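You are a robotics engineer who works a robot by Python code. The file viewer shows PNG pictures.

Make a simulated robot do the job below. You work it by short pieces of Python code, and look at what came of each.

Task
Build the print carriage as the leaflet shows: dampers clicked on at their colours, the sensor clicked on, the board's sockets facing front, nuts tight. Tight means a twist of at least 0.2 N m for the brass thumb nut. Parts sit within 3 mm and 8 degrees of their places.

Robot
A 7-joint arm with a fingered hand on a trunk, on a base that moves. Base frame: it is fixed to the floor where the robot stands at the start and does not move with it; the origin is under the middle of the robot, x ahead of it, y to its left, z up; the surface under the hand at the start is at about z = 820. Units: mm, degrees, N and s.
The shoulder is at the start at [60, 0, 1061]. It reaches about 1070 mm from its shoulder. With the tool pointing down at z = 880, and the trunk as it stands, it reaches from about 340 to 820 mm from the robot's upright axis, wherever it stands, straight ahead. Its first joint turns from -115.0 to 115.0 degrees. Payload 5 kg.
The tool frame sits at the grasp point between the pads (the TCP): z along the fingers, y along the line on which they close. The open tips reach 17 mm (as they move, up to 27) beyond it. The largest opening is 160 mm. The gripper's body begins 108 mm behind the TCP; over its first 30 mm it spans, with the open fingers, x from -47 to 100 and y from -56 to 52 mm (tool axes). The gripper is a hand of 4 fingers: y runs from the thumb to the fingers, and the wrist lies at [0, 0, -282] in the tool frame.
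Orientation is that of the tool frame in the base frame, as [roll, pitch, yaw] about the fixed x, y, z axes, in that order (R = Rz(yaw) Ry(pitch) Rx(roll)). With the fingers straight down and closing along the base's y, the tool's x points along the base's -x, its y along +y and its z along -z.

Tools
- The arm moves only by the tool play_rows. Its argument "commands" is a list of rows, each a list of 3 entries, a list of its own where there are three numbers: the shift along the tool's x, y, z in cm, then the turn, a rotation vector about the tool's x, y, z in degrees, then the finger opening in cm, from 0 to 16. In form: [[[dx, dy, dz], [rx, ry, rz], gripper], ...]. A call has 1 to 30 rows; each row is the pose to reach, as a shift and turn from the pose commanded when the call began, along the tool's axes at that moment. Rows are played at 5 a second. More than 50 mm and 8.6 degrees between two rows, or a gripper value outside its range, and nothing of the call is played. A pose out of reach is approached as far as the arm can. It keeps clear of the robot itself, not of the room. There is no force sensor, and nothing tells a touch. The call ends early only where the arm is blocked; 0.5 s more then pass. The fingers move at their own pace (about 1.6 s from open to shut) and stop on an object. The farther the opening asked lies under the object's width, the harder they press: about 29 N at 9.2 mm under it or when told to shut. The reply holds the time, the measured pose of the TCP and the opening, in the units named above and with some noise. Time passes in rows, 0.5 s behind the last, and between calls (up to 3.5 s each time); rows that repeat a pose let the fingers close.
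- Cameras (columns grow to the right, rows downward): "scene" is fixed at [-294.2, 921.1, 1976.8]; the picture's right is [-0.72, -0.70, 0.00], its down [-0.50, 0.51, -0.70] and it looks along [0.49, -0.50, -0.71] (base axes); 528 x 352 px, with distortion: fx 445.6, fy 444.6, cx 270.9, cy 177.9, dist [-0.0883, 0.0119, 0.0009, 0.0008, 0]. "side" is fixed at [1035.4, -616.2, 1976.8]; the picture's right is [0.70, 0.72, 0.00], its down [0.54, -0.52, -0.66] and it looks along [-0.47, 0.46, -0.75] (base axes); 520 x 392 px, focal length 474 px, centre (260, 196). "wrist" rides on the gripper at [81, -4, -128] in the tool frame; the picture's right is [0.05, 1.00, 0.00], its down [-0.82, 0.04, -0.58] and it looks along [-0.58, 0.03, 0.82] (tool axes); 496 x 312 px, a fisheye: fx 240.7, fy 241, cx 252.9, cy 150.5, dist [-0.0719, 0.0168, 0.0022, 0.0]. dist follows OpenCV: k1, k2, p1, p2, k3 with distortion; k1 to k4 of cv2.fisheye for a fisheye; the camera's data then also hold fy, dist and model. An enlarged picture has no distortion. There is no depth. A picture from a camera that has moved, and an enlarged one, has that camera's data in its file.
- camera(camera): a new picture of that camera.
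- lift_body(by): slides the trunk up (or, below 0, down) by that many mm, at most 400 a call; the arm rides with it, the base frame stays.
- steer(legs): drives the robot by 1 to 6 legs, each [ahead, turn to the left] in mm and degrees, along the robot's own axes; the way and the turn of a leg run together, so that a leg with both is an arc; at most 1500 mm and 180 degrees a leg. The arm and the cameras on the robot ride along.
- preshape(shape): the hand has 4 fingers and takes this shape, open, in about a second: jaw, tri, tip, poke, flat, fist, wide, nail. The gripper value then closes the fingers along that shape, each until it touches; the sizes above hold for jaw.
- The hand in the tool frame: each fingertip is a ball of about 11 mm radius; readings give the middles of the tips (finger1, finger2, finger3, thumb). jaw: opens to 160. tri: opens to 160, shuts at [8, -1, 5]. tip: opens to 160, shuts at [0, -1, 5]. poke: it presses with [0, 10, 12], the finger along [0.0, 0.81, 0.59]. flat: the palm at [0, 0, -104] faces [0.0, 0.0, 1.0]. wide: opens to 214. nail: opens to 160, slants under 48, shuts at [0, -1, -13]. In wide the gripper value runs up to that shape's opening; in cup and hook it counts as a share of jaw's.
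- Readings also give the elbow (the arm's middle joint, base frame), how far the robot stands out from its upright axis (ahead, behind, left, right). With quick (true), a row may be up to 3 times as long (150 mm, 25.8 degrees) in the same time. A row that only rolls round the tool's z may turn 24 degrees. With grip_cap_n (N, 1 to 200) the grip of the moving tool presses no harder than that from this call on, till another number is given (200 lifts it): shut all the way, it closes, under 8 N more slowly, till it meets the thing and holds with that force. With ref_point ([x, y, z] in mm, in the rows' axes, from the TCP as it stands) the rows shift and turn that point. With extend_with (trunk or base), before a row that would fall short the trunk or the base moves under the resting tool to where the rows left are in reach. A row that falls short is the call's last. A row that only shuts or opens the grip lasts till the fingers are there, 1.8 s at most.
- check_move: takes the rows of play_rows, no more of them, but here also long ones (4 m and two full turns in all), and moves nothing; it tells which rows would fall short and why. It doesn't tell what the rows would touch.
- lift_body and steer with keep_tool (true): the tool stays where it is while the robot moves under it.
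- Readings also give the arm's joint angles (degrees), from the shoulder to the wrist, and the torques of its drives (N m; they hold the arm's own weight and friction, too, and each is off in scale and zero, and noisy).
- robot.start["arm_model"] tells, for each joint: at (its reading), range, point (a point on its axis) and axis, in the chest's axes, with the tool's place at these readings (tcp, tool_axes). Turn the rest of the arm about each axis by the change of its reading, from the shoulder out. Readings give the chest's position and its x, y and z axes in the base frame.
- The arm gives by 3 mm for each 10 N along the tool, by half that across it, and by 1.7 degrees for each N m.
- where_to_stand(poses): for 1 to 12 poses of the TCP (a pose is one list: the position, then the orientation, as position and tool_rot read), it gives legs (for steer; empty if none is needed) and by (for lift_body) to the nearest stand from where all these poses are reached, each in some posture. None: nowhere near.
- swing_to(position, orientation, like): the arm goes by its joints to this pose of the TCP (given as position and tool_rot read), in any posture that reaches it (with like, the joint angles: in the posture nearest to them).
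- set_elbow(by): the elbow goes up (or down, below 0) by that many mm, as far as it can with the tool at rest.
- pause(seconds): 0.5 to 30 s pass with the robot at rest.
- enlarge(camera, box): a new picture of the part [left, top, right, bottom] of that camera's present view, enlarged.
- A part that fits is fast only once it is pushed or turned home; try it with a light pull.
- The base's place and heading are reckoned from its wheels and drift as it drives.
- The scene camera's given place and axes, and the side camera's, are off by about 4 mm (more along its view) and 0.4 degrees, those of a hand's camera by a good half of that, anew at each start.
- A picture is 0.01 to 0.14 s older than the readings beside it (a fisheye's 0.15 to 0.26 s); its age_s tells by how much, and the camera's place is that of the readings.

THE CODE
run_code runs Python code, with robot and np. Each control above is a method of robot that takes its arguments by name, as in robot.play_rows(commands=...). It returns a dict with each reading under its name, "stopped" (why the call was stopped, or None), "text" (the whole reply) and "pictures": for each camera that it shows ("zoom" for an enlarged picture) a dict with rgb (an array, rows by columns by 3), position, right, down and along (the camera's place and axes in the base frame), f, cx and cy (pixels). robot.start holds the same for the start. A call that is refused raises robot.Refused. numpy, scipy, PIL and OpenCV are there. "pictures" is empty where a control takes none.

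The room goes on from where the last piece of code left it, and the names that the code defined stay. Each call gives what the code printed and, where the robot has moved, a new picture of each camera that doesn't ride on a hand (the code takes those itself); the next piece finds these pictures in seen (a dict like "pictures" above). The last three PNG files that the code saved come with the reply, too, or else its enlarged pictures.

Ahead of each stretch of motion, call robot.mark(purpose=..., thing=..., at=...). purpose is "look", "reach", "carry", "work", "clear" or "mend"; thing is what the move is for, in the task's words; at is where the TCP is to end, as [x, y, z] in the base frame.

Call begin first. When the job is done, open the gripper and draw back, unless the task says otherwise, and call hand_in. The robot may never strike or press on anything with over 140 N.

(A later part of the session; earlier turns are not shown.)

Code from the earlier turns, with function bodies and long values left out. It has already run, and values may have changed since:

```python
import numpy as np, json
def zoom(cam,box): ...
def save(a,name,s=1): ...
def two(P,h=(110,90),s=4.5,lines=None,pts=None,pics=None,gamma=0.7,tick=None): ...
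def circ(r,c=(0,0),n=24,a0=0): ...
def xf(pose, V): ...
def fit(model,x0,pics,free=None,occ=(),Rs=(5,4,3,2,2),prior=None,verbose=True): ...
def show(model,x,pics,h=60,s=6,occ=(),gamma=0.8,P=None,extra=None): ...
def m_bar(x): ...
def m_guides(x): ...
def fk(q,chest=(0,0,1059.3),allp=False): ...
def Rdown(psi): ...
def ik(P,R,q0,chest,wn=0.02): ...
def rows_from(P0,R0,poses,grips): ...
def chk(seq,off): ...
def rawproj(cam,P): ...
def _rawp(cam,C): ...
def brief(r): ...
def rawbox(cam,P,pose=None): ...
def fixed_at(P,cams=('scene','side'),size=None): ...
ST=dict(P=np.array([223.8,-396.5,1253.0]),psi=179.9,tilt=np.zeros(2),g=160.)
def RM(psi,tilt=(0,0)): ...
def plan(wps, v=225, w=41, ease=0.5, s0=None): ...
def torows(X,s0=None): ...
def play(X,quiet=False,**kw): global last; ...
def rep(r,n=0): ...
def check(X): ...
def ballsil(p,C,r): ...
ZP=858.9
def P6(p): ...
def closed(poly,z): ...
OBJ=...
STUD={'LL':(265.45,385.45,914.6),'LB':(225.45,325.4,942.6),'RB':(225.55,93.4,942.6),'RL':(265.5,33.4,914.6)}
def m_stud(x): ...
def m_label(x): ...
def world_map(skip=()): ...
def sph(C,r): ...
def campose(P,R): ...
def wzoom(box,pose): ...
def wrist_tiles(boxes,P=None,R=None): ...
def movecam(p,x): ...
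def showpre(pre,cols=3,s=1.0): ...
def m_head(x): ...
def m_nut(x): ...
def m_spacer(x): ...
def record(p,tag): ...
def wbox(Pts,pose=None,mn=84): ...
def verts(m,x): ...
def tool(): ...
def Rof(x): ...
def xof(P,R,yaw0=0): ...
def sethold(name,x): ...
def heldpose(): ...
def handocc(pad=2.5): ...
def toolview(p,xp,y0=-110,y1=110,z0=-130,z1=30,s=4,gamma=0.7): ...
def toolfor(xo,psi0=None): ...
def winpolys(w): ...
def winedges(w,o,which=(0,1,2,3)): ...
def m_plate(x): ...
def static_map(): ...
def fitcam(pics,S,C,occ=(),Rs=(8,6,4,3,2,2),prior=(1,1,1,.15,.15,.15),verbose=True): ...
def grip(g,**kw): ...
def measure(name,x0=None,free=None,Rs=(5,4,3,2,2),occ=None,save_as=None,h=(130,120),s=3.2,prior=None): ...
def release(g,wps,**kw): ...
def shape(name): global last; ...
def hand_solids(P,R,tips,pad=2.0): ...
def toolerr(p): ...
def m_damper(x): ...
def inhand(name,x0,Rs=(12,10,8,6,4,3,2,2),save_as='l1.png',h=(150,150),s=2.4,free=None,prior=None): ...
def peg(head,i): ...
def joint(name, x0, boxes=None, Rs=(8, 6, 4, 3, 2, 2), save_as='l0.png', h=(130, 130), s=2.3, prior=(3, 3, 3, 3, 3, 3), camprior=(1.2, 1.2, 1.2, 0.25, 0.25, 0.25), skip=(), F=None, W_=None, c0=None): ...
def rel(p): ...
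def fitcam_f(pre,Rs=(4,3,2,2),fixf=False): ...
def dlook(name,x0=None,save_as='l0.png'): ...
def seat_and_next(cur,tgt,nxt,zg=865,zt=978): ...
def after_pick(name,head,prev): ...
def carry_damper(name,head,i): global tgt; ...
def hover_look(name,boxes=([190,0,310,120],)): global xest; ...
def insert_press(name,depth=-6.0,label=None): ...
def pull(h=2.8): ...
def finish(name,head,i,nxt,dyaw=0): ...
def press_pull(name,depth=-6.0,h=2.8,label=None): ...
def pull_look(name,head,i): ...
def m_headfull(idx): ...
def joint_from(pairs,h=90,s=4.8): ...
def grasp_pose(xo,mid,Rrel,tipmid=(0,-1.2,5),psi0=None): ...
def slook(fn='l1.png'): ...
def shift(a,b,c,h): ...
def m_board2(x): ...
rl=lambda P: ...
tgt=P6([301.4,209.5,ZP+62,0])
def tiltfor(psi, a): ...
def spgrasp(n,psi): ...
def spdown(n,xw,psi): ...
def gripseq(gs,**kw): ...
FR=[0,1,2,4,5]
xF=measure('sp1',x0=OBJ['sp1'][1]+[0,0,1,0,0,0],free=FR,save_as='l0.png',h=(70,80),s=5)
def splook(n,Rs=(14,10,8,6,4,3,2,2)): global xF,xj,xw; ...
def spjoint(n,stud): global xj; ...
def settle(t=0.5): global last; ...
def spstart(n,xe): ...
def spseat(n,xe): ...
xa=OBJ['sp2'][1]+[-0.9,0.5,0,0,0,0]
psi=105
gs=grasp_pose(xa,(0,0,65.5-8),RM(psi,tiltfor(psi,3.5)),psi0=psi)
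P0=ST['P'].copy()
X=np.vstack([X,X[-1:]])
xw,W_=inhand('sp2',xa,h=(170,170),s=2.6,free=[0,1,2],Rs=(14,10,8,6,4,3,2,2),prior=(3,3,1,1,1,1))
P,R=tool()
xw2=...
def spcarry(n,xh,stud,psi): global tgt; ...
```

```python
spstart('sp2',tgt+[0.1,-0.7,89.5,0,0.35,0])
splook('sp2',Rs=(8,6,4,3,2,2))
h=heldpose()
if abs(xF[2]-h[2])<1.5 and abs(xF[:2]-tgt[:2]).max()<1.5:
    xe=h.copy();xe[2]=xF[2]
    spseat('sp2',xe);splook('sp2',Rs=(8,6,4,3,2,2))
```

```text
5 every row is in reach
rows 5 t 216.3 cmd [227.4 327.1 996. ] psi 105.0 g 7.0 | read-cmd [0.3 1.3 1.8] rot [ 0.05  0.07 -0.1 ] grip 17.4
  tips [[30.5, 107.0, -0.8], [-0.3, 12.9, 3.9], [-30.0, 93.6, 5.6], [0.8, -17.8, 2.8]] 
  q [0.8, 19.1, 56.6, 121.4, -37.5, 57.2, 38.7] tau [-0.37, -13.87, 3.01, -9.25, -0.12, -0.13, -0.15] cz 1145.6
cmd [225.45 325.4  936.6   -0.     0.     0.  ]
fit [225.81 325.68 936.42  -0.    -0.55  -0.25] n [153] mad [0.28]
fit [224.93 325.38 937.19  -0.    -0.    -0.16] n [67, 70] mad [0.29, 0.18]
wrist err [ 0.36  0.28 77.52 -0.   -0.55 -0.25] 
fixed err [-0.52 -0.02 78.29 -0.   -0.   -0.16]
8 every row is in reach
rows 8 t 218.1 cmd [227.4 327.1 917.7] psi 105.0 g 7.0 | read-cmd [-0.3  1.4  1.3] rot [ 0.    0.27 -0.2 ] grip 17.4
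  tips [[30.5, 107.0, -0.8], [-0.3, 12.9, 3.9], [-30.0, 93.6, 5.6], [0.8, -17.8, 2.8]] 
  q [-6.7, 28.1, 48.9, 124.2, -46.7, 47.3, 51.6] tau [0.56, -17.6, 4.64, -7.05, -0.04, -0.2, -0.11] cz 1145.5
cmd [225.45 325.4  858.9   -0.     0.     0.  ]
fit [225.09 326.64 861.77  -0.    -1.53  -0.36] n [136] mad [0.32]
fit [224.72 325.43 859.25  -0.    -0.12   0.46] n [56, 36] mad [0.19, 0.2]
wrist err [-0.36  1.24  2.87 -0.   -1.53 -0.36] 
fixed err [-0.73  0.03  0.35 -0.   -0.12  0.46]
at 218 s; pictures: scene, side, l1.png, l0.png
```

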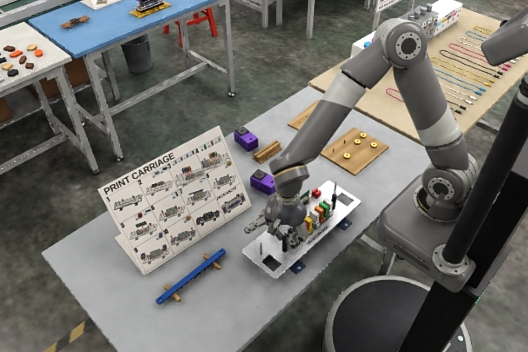

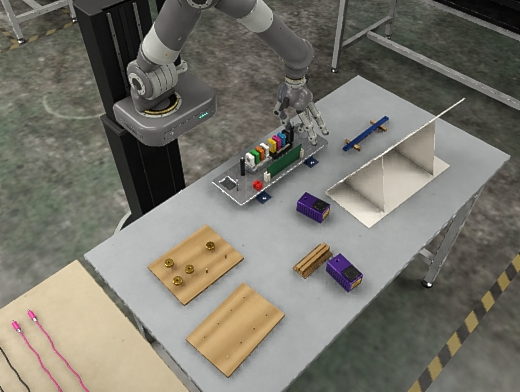

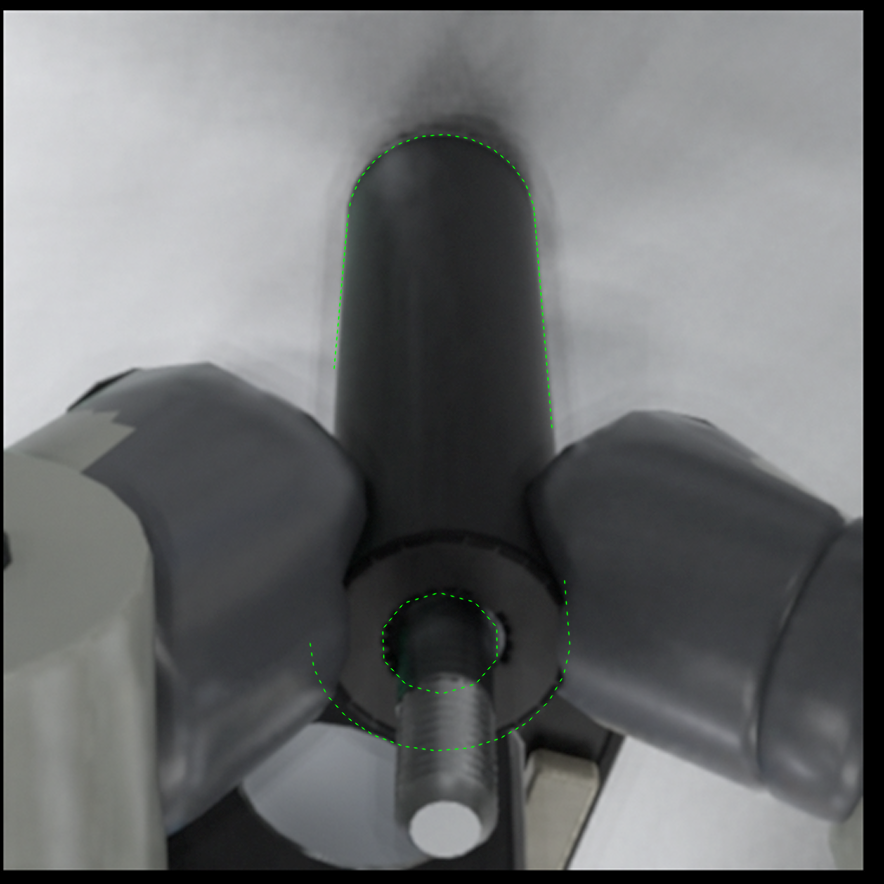

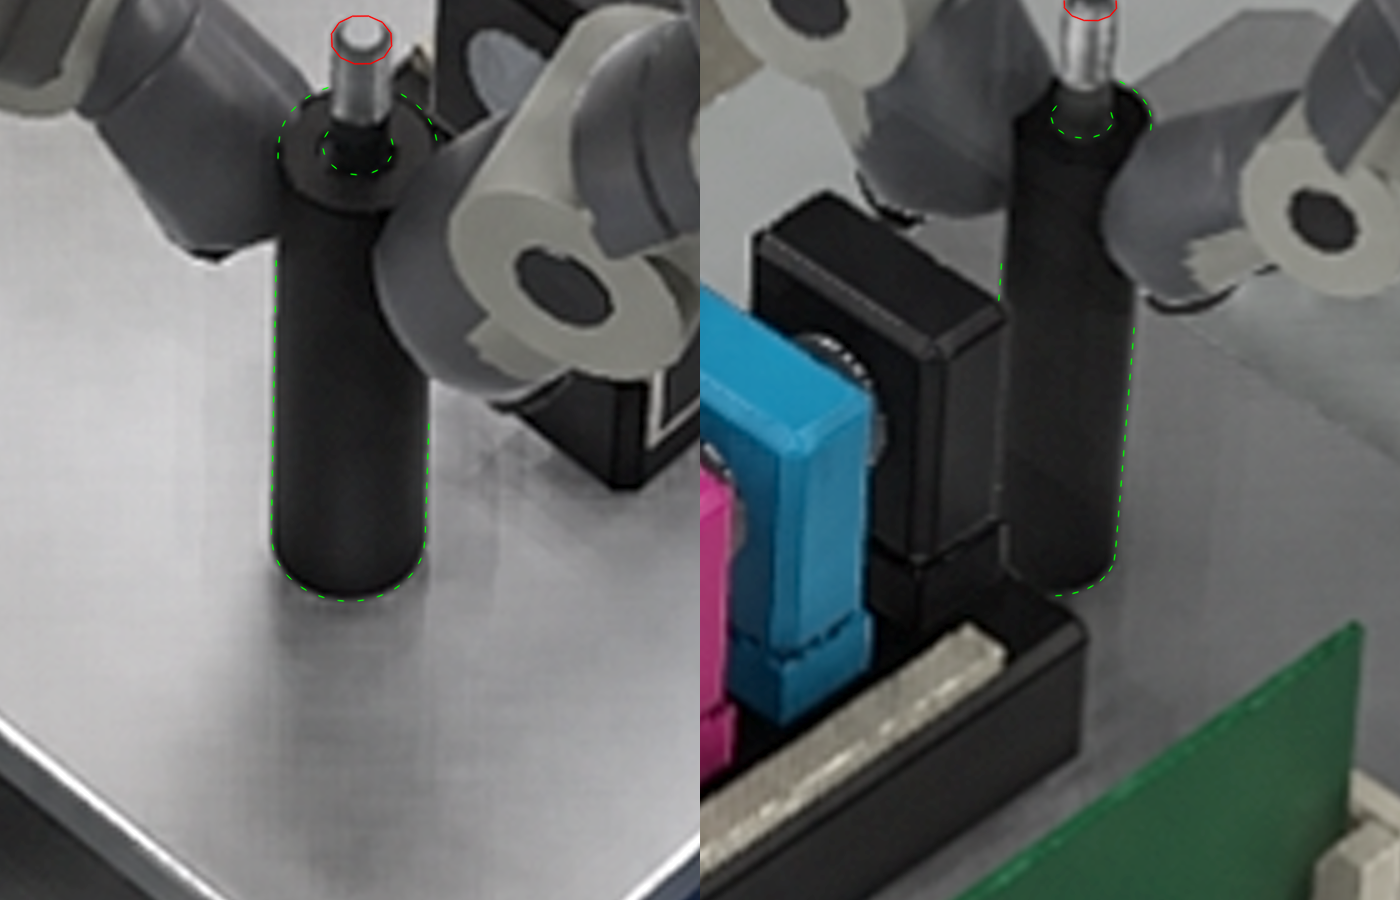

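```python
OBJ['sp2']=(m_spacer,P6([225.2,325.4,ZP,0]))
xb=OBJ['bar'][1];F=fixed_at(verts(m_bar,xb))
xb=fit(m_bar,xb,F,Rs=(3,2,2))
save(show(m_bar,xb,F,(240,200),1.9),'l0.png')
z=zoom('scene',[178,182,240,224]);save(z['rgb'],'l1.png',3)
print(globals().get('DD'))
```

```text
fit [368.92 571.67 840.98   0.01   0.03  -1.44] n [365, 235] mad [0.07, 0.07]
[29.95, 14.05, 42.1, 30.0, 13.8, 8.4, 1.92, 8.5, 26.65, 7.3]
at 218 s; pictures: l0.png, l1.png
```

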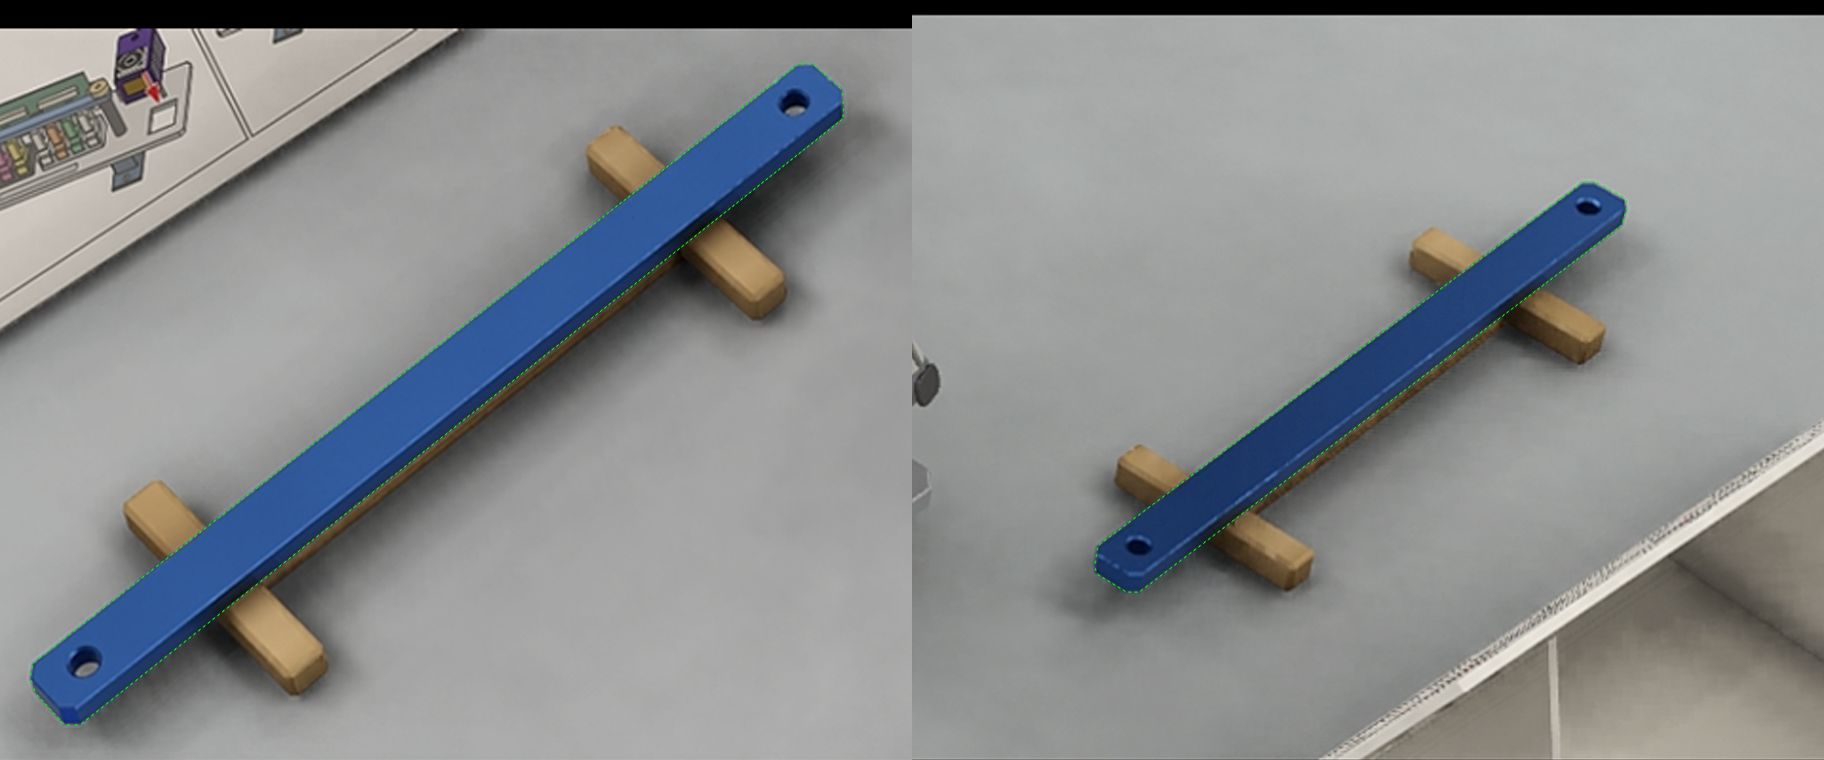

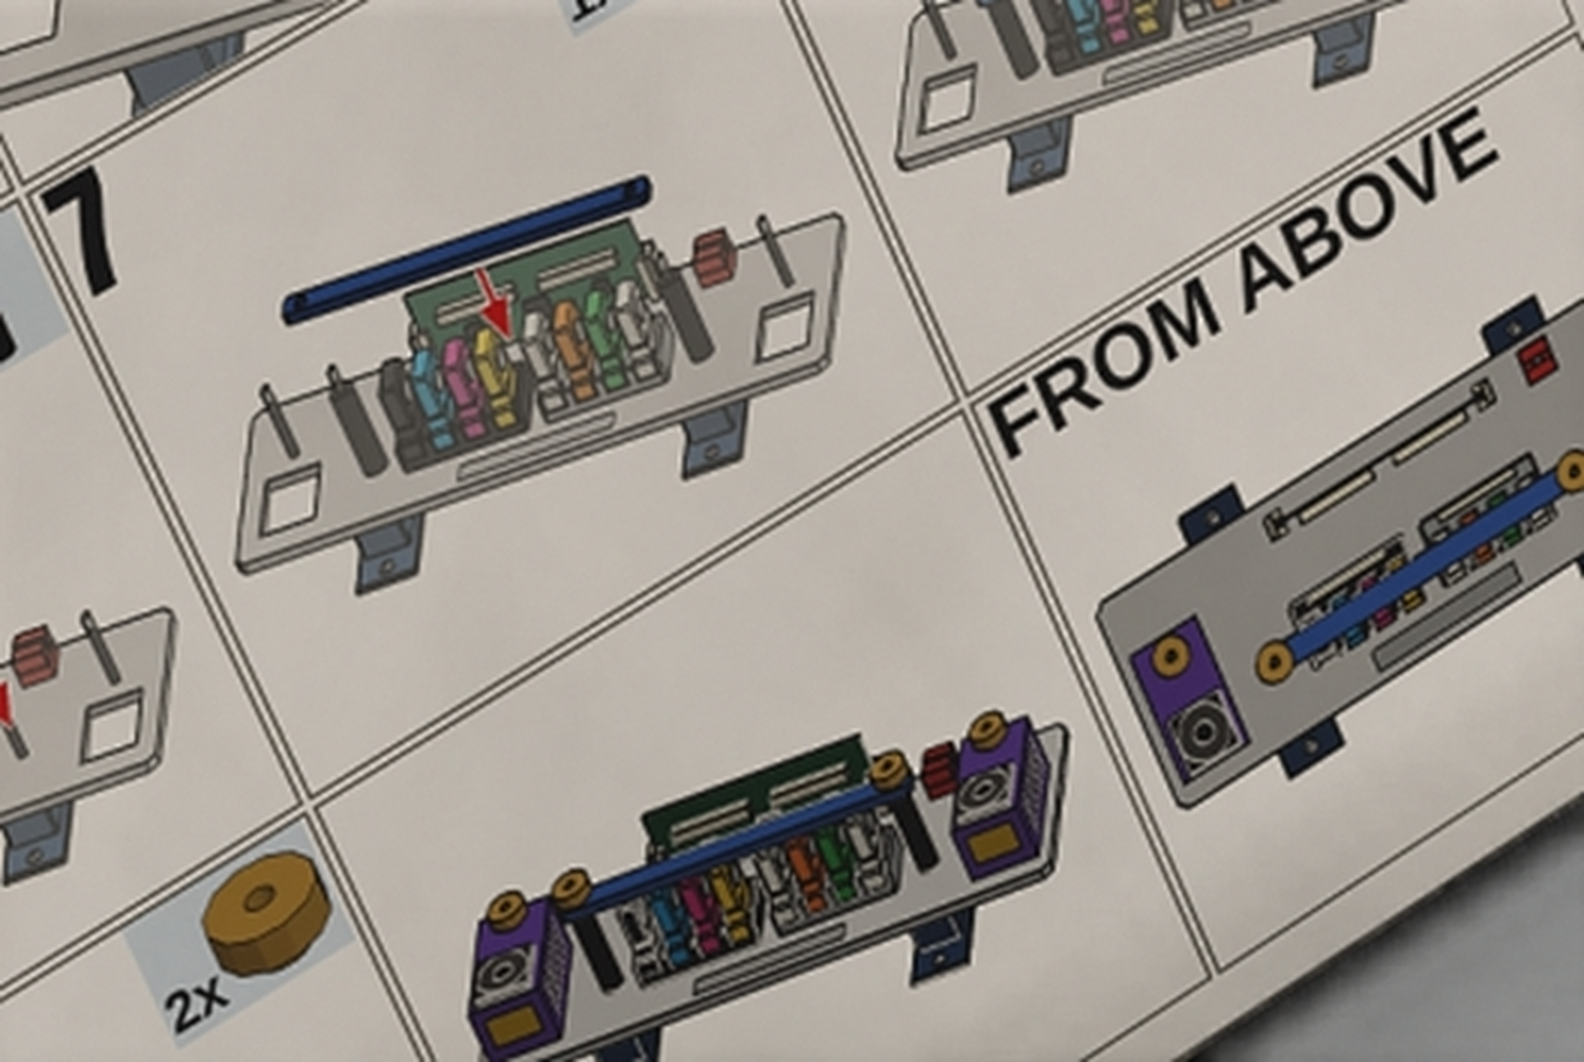

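```python
xb[5]=0;xb[2]=840.9;OBJ['bar']=(m_bar,xb.copy())
gb=grasp_pose(xb,(0,0,-3.0),RM(90,(0,-3.5)),psi0=90);print(gb)
P0=ST['P'].copy();hov=gb['P']+[-5,0,75]
X=release(29,[dict(P=P0+[0,0,35],v=120),dict(P=P0+[0,0,66],r=28),dict(gb,P=hov+[-18,-30,40],r=45),dict(P=hov)],ease=0.45)
print(X.round(1))
if check(X):
    robot.mark(purpose='clear',thing='spacer',at=rl(P0));play(X[:1])
    robot.mark(purpose='reach',thing='bar',at=rl(gb['P']));play(X[1:]);shape('jaw')
def m_bar2(x):
    S,C=m_bar(x[:6]);hy,hr=x[6:8] if len(x)>6 else BH
    return S,[xf(x[:6],closed(circ(hr,(0,s*hy),12),0.02)) for s in(-1,1)]
BH=[116,4.2]
OBJ['bar']=(m_bar2,xb.copy())
xw,W_=inhand('bar',xb,h=(170,170),s=2.6,prior=(3,3,1,1,1,1),Rs=(8,6,4,3,2,2))
print('wrist - fixed',(xw-xb).round(2))
```

```text
{'P': array([369.81694996, 571.67283741, 842.96393197]), 'psi': np.float64(90.01058845325628), 'tilt': array([ 0.03544349, -3.50000015])}
[[227.4 327.1 917.7 105.    0.3  -1.4  29. ]
 [227.4 327.1 922.8 105.    0.3  -1.4  29. ]
 [227.4 327.1 937.9 105.    0.3  -1.4  29. ]
 [228.2 328.6 967.7 104.9   0.3  -1.4  29. ]
 [246.7 361.7 979.5 102.6   0.3  -1.8  29. ]
 [267.9 399.8 975.   99.9   0.2  -2.1  29. ]
 [289.  437.9 970.4  97.3   0.2  -2.5  29. ]
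 [310.2 475.9 965.8  94.6   0.1  -2.9  29. ]
 [331.4 513.9 960.6  92.    0.1  -3.2  29. ]
 [350.8 548.  943.9  90.3   0.   -3.5  29. ]
 [361.6 566.3 925.1  90.    0.   -3.5  29. ]
 [364.8 571.7 918.   90.    0.   -3.5  29. ]]
12 every row is in reach
rows 1 t 219.4 cmd [227.4 327.1 917.7] psi 105.0 g 29.0 | read-cmd [-0.5  1.5  1.5] rot [ 0.    0.27 -0.2 ] grip 27.8
  tips [[30.2, 117.7, -7.7], [0.2, 23.1, 5.2], [-30.1, 114.7, -6.5], [0.6, -25.7, 3.2]] 
  q [-6.6, 28.1, 49.0, 124.2, -46.6, 47.3, 51.6] tau [0.4, -17.34, 4.32, -7.52, -0.09, -0.15, -0.11] cz 1145.5
rows 11 t 222.0 cmd [364.8 571.7 918. ] psi 90.0 g 29.0 | read-cmd [-1.4  0.2  0.9] rot [-0.23  0.2   0.09] grip 29.8
  tips [[29.9, 124.1, -15.3], [-1.0, 23.9, 6.6], [-29.5, 124.8, -15.2], [-0.2, -27.0, 4.3]] 
  q [-37.0, 58.1, 34.6, 63.3, -57.3, 78.4, 49.4] tau [0.66, -33.26, 5.48, -9.73, -0.23, -0.19, -0.11] cz 1145.1
rows 0 t 222.9 cmd [364.8 571.7 918. ] psi 90.0 g 160.0 | read-cmd [-1.4  0.   0.8] rot [-0.23 -0.1   0.19] grip 159.6
  tips [[30.1, 91.2, 6.3], [-0.3, 87.8, 7.0], [-30.5, 91.8, 6.7], [-0.8, -90.1, 5.0]] 
  q [-36.9, 58.0, 34.7, 63.6, -57.3, 78.0, 49.7] tau [0.07, -33.85, 5.56, -9.81, -0.14, -0.19, -0.08] cz 1145.0
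fit [370.09 570.97 840.49  -0.01   1.54  -0.48] n [190] mad [0.1]
wrist - fixed [ 1.16 -0.71 -0.41 -0.02  1.5  -0.48]
at 223 s; pictures: scene, side, l1.png
```

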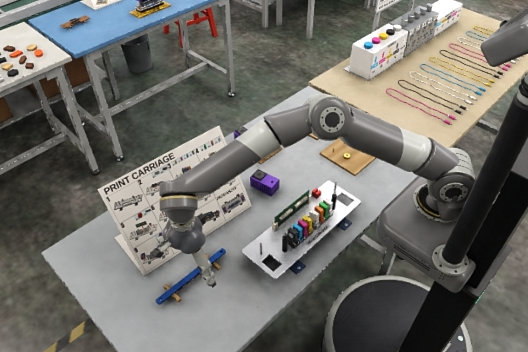

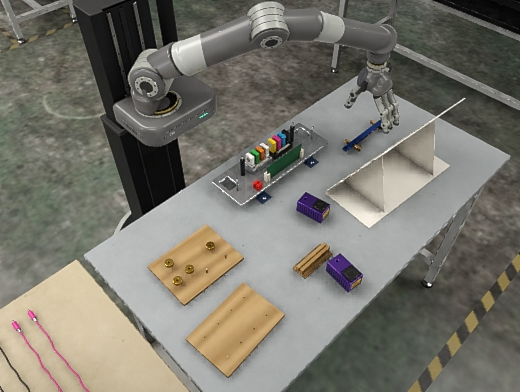

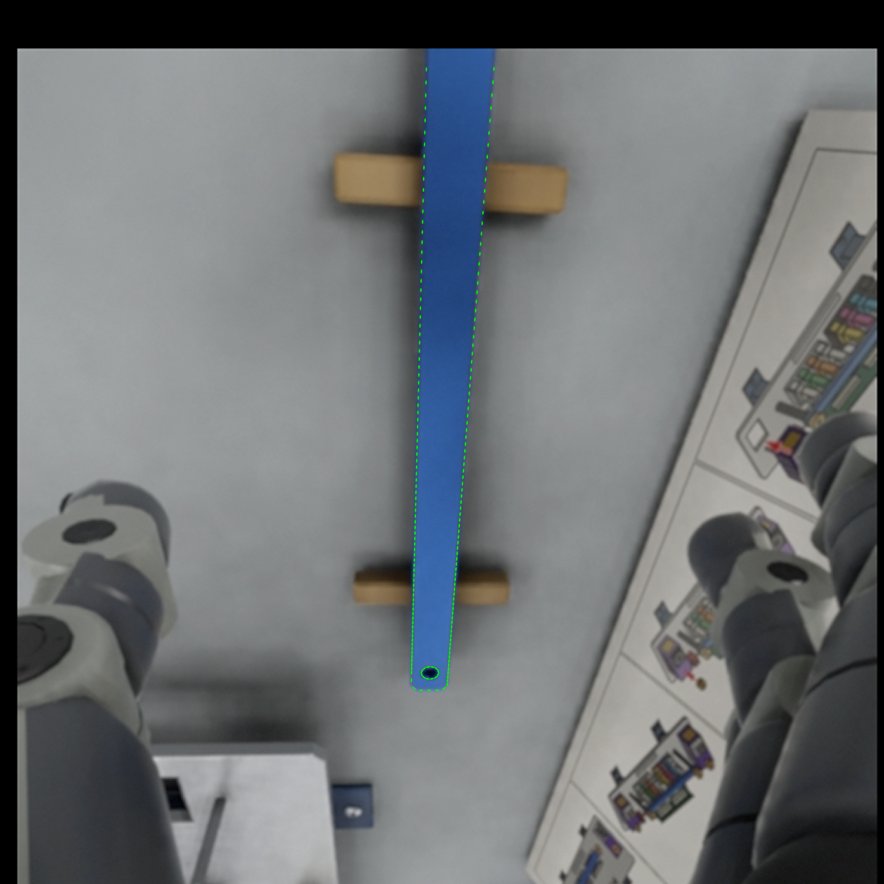

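```python
xa=xb+[1.2,-0.5,-0.3,0,0,0]
gb=grasp_pose(xa,(0,0,-3.0),RM(90,(0,-3.5)),psi0=90)
X=plan([dict(gb,P=gb['P']+[0,0,28],g=30,r=3),dict(gb,v=45)],ease=0.3);X=np.vstack([X,X[-1:]])
if check(X): play(X)
xw,W_=inhand('bar',xa,h=(170,170),s=2.6,prior=(3,3,1,1,1,1),Rs=(8,6,4,3,2,2))
P,R=tool();print('bar side centre in tool',(R.T@(xw[:3]+[0,0,-4]-P)).round(2))
save(toolview(wrist_tiles([[170,70,320,220]])[0],0,-60,60,-50,30,6),'l0.png')
Pw=P+np.array(last['fingertips'])@R.T;print(Pw.round(1))
F=fixed_at(np.vstack([Pw,Pw-[0,0,15]]));save(two(Pw.mean(0),(100,80),4.5,pts=Pw,pics=F),'l2.png')
```

```text
13 every row is in reach
rows 13 t 226.0 cmd [371.  571.2 842.7] psi 90.0 g 30.0 | read-cmd [-0.3  1.3  1.4] rot [-0.23 -0.1   0.19] grip 29.9
  tips [[29.3, 23.7, 6.4], [-0.2, 24.4, 5.9], [-28.8, 23.9, 5.8], [0.4, -25.4, 2.2]] 
  q [-36.9, 64.7, 34.4, 62.9, -59.0, 71.8, 53.3] tau [0.32, -34.97, 5.74, -8.79, -0.19, -0.18, -0.06] cz 1146.0
fit [370.18 572.53 841.29  -0.06   0.87  -0.11] n [206] mad [0.11]
bar side centre in tool [ 1.36 -1.16  5.31]
[[395.1 600.5 837.7]
 [395.7 571.  838.3]
 [395.2 542.4 838.3]
 [345.8 571.6 838.9]]
at 226 s; pictures: scene, side, l1.png, l0.png, l2.png
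```

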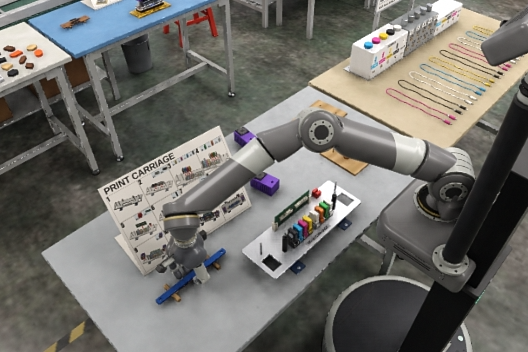

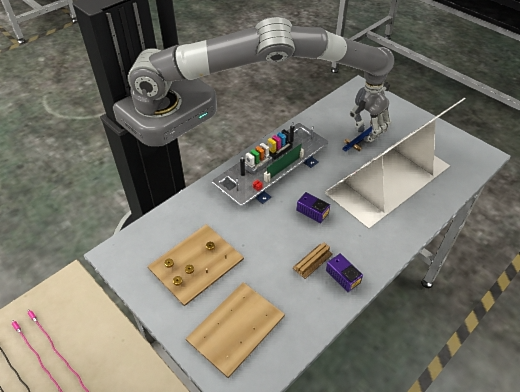

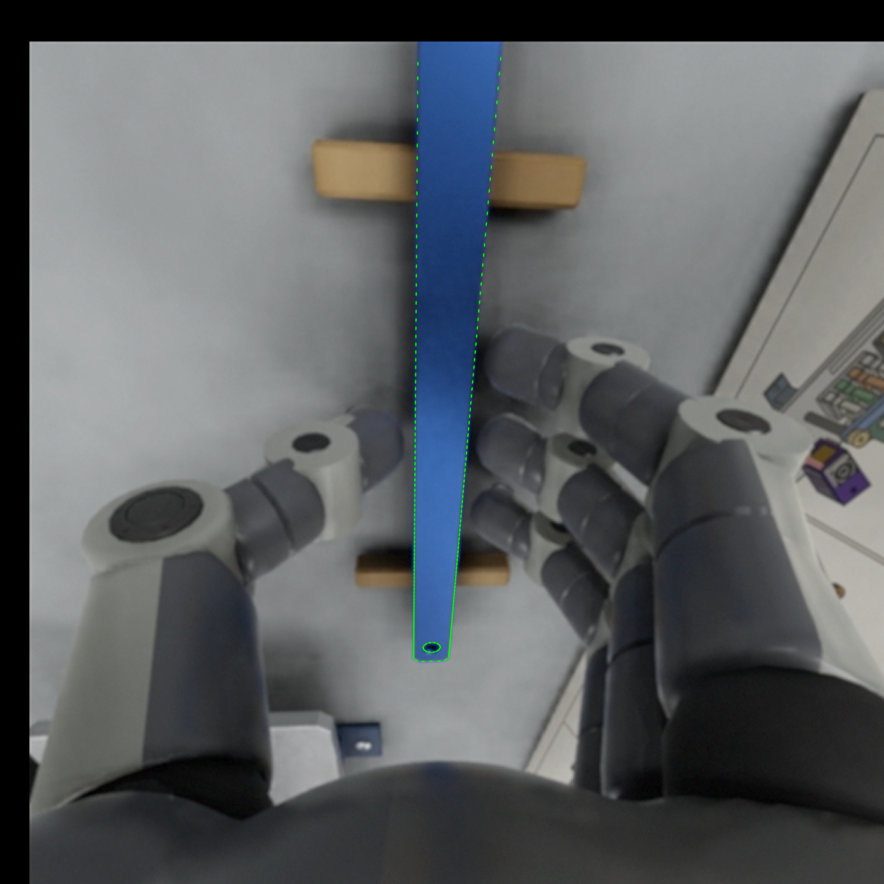

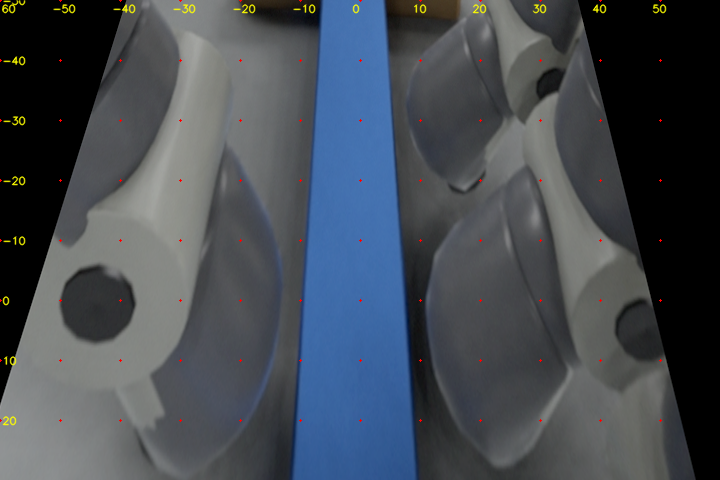

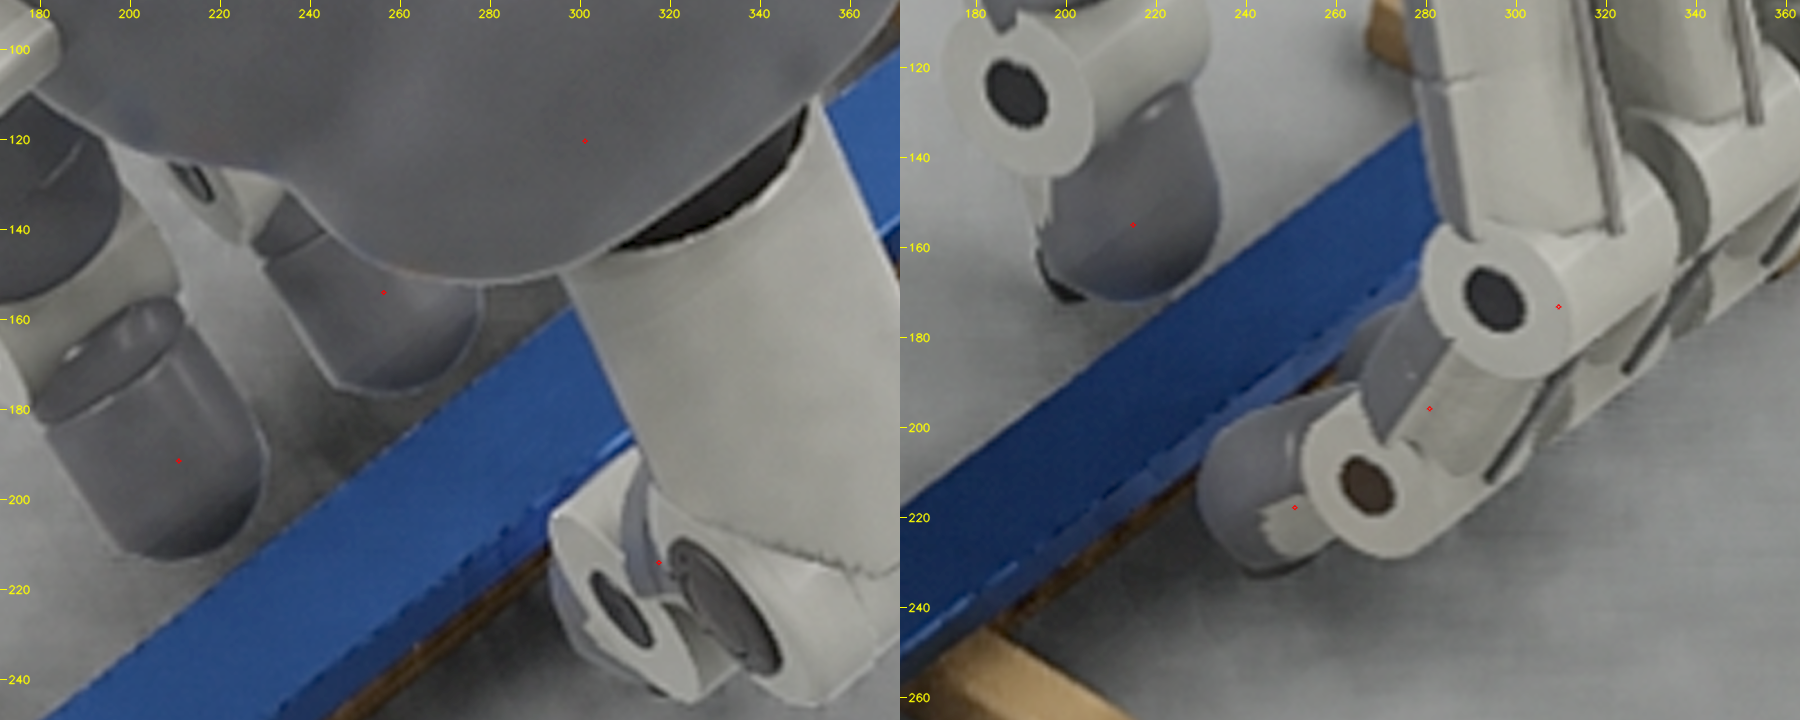

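```python
x=np.r_[ST['P']+[0,0,-1.6],ST['psi'],ST['tilt']]
play(np.array([np.r_[x,25],np.r_[x,7],np.r_[x,7]]))
xw2,W_=inhand('bar',xw+[0,0,1,0,0,0],h=(170,170),s=2.6,prior=(3,3,3,1,1,3),Rs=(8,6,4,3,2,2))
occ=handocc();F=fixed_at(verts(m_bar,xb))
xF=fit(m_bar2,xb+[0,0,1,0,0,0],F,occ=occ,Rs=(4,3,2,2),prior=(3,3,3,1,1,3));print((xF-xb).round(2))
save(show(m_bar2,xF,F,(240,200),1.9,occ=occ),'l0.png')
```

```text
rows 3 t 227.6 cmd [371.  571.2 841.1] psi 90.0 g 7.0 | read-cmd [-0.9  0.6  1. ] rot [-0.23 -0.1   0.19] grip 18.0
  tips [[30.6, 18.1, 5.5], [0.4, 17.8, 6.1], [-29.7, 17.7, 5.9], [0.1, -17.7, 2.4]] 
  q [-37.0, 64.8, 34.3, 62.9, -59.0, 71.5, 53.4] tau [0.22, -34.94, 6.15, -9.45, -0.14, -0.04, -0.13] cz 1146.0
fit [371.75 571.88 841.85   0.25   0.77   0.73] n [180] mad [0.2]
fit [370.17 571.62 841.45   0.29   0.04   3.96] n [276, 117] mad [0.07, 0.1]
[ 1.24 -0.05  0.55  0.28  0.    3.96]
at 228 s; pictures: scene, side, l1.png, l0.png
```

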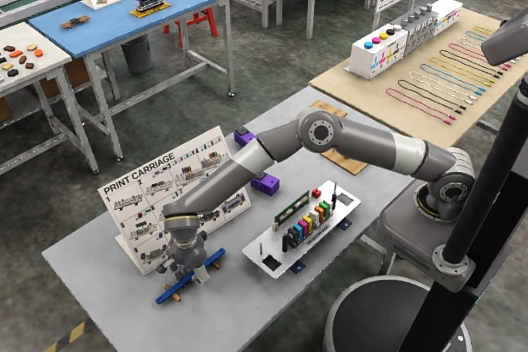

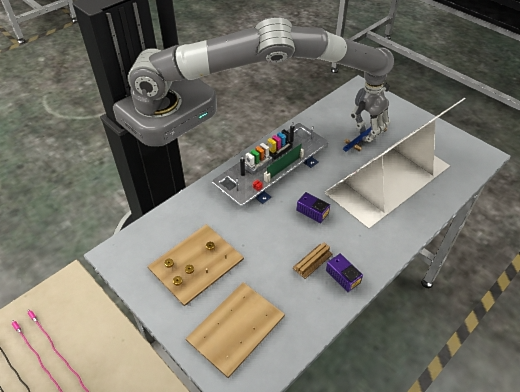

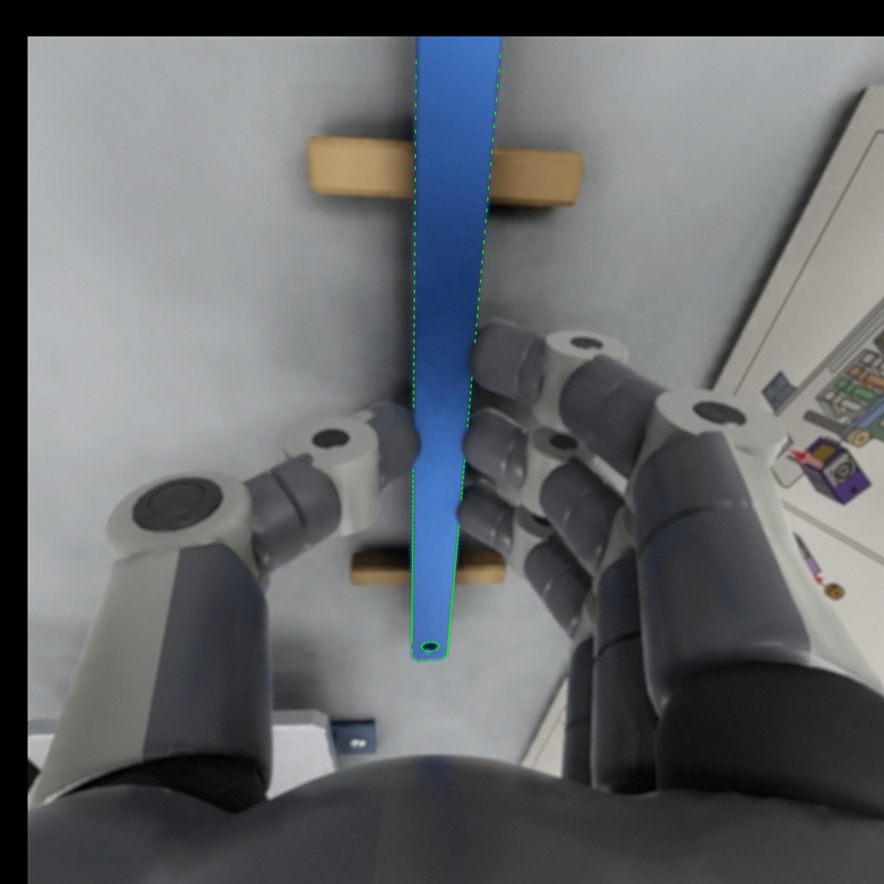

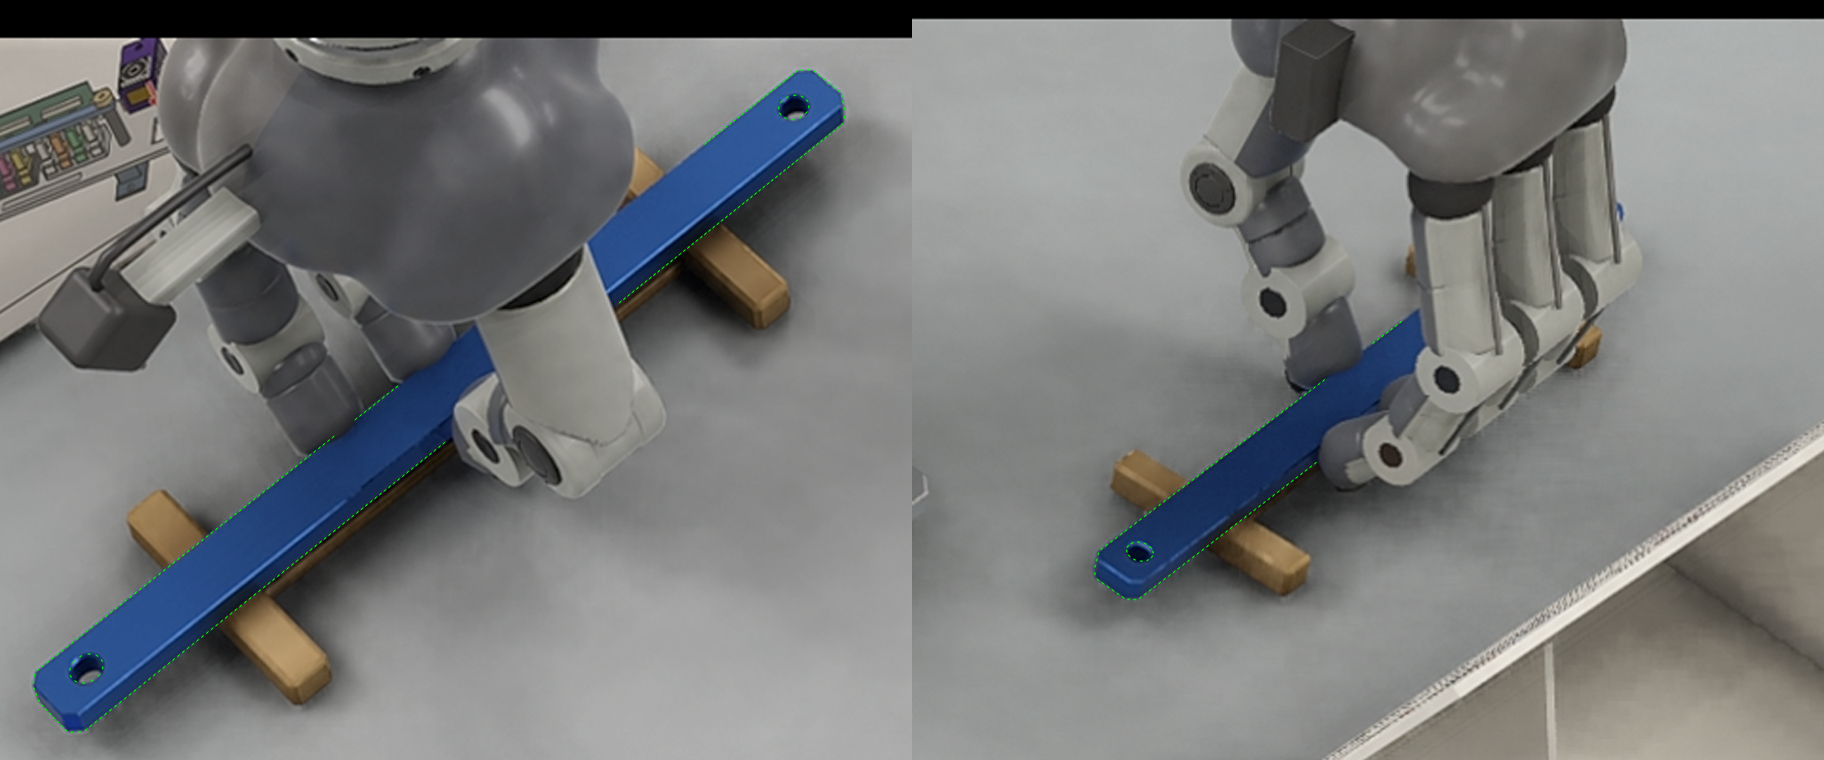

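```python
xh=xw2.copy();xh[2]=xF[2]-1.0;xh[3]=0.25;xh[4]=0.1;xh[5]=3.5
sethold('bar',xh)
tgt=P6([225.5,209.4,924.4+8.1,0.02])
gh=toolfor(tgt+[0,0,23.7,0,0,0]);print(gh)
P0=ST['P'].copy()
X=plan([dict(P=P0+[0,0,18],v=80),dict(P=P0+[-8,-20,125],r=55),dict(gh,P=gh['P']+[16,40,20],r=38),dict(gh,v=100)],v=200)
X=np.vstack([X,X[-1:]]);print(X.round(1))
if check(X):
    robot.mark(purpose='carry',thing='bar',at=rl(toolfor(tgt)['P']));play(X)
def barlook(Rs=(8,6,4,3,2,2)):
    global xF
    x0=heldpose();occ=handocc()+world_map(skip=['bar'])[0];F=fixed_at(verts(m_bar,x0))
    xF=fit(m_bar2,x0,F,occ=occ,Rs=Rs,prior=(3,3,3,1,1,3));print('err',(xF-tgt).round(2))
    print('holes (bottom) - studs',(xf(xF,[[0,116,-8.1],[0,-116,-8.1]])-[STUD['LB'],STUD['RB']]).round(2))
    ex=[closed(circ(3,STUD[s][:2],12),941.6) for s in('LB','RB')]
    save(np.vstack([show(m_bar2,xF,F,(70,50),5.5,occ=occ,P=xf(xF,[0,s*116,-8]),extra=ex) for s in(1,-1)]),'l0.png')
    save(show(m_bar2,xF,F,(240,200),1.9,occ=occ),'l2.png')
    xw,W_=inhand('bar',x0,h=(170,170),s=2.6,prior=(3,3,3,1,1,3),Rs=Rs)
barlook()
```

```text
{'P': array([224.7301289 , 208.69825935, 956.76794499]), 'psi': np.float64(89.78473178146987), 'tilt': array([-0.09240261, -6.99968632])}
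[[371.  571.2 844.   90.    0.   -3.5   7. ]
 [371.  571.2 852.8  90.    0.   -3.5   7. ]
 [369.6 567.6 878.4  90.    0.   -3.5   7. ]
 [366.7 560.5 915.9  90.    0.   -3.5   7. ]
 [360.3 544.5 949.5  90.    0.   -3.6   7. ]
 [347.7 513.3 966.4  90.    0.   -3.9   7. ]
 [333.4 477.9 968.7  90.    0.   -4.3   7. ]
 [319.1 442.5 969.9  89.9  -0.   -4.8   7. ]
 [304.7 407.  971.2  89.9  -0.   -5.2   7. ]
 [290.4 371.6 972.4  89.9  -0.   -5.6   7. ]
 [276.1 336.2 973.7  89.9  -0.1  -6.    7. ]
 [261.8 300.7 974.9  89.8  -0.1  -6.4   7. ]
 [248.  266.5 975.1  89.8  -0.1  -6.8   7. ]
 [237.2 239.8 969.9  89.8  -0.1  -6.9   7. ]
 [229.7 221.2 962.9  89.8  -0.1  -7.    7. ]
 [226.  211.8 958.3  89.8  -0.1  -7.    7. ]
 [224.7 208.7 956.8  89.8  -0.1  -7.    7. ]
 [224.7 208.7 956.8  89.8  -0.1  -7.    7. ]]
18 every row is in reach
rows 18 t 231.5 cmd [224.7 208.7 956.8] psi 89.8 g 7.0 | read-cmd [0.5 2.4 1.5] rot [-0.03  0.5   0.12] grip 17.7
  tips [[30.6, 18.1, 5.5], [0.4, 17.8, 6.1], [-29.7, 17.7, 5.9], [0.1, -17.7, 2.4]] 
  q [10.0, 5.4, 51.0, 140.0, -25.8, 37.9, 44.2] tau [0.47, -9.21, 0.49, -8.9, -0.09, -0.14, -0.14] cz 1145.9
fit [225.17 208.16 956.94   0.06   0.09  -2.39] n [164, 174] mad [0.15, 0.09]
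err [-0.33 -1.24 24.44  0.04  0.09 -2.39]
holes (bottom) - studs [[-0.06 -1.23  6.44]
 [ 0.08 -1.23  6.06]]
fit [225.86 207.7  955.25   0.04   0.21  -0.21] n [169] mad [0.19]
at 231 s; pictures: scene, side, l0.png, l2.png, l1.png
```

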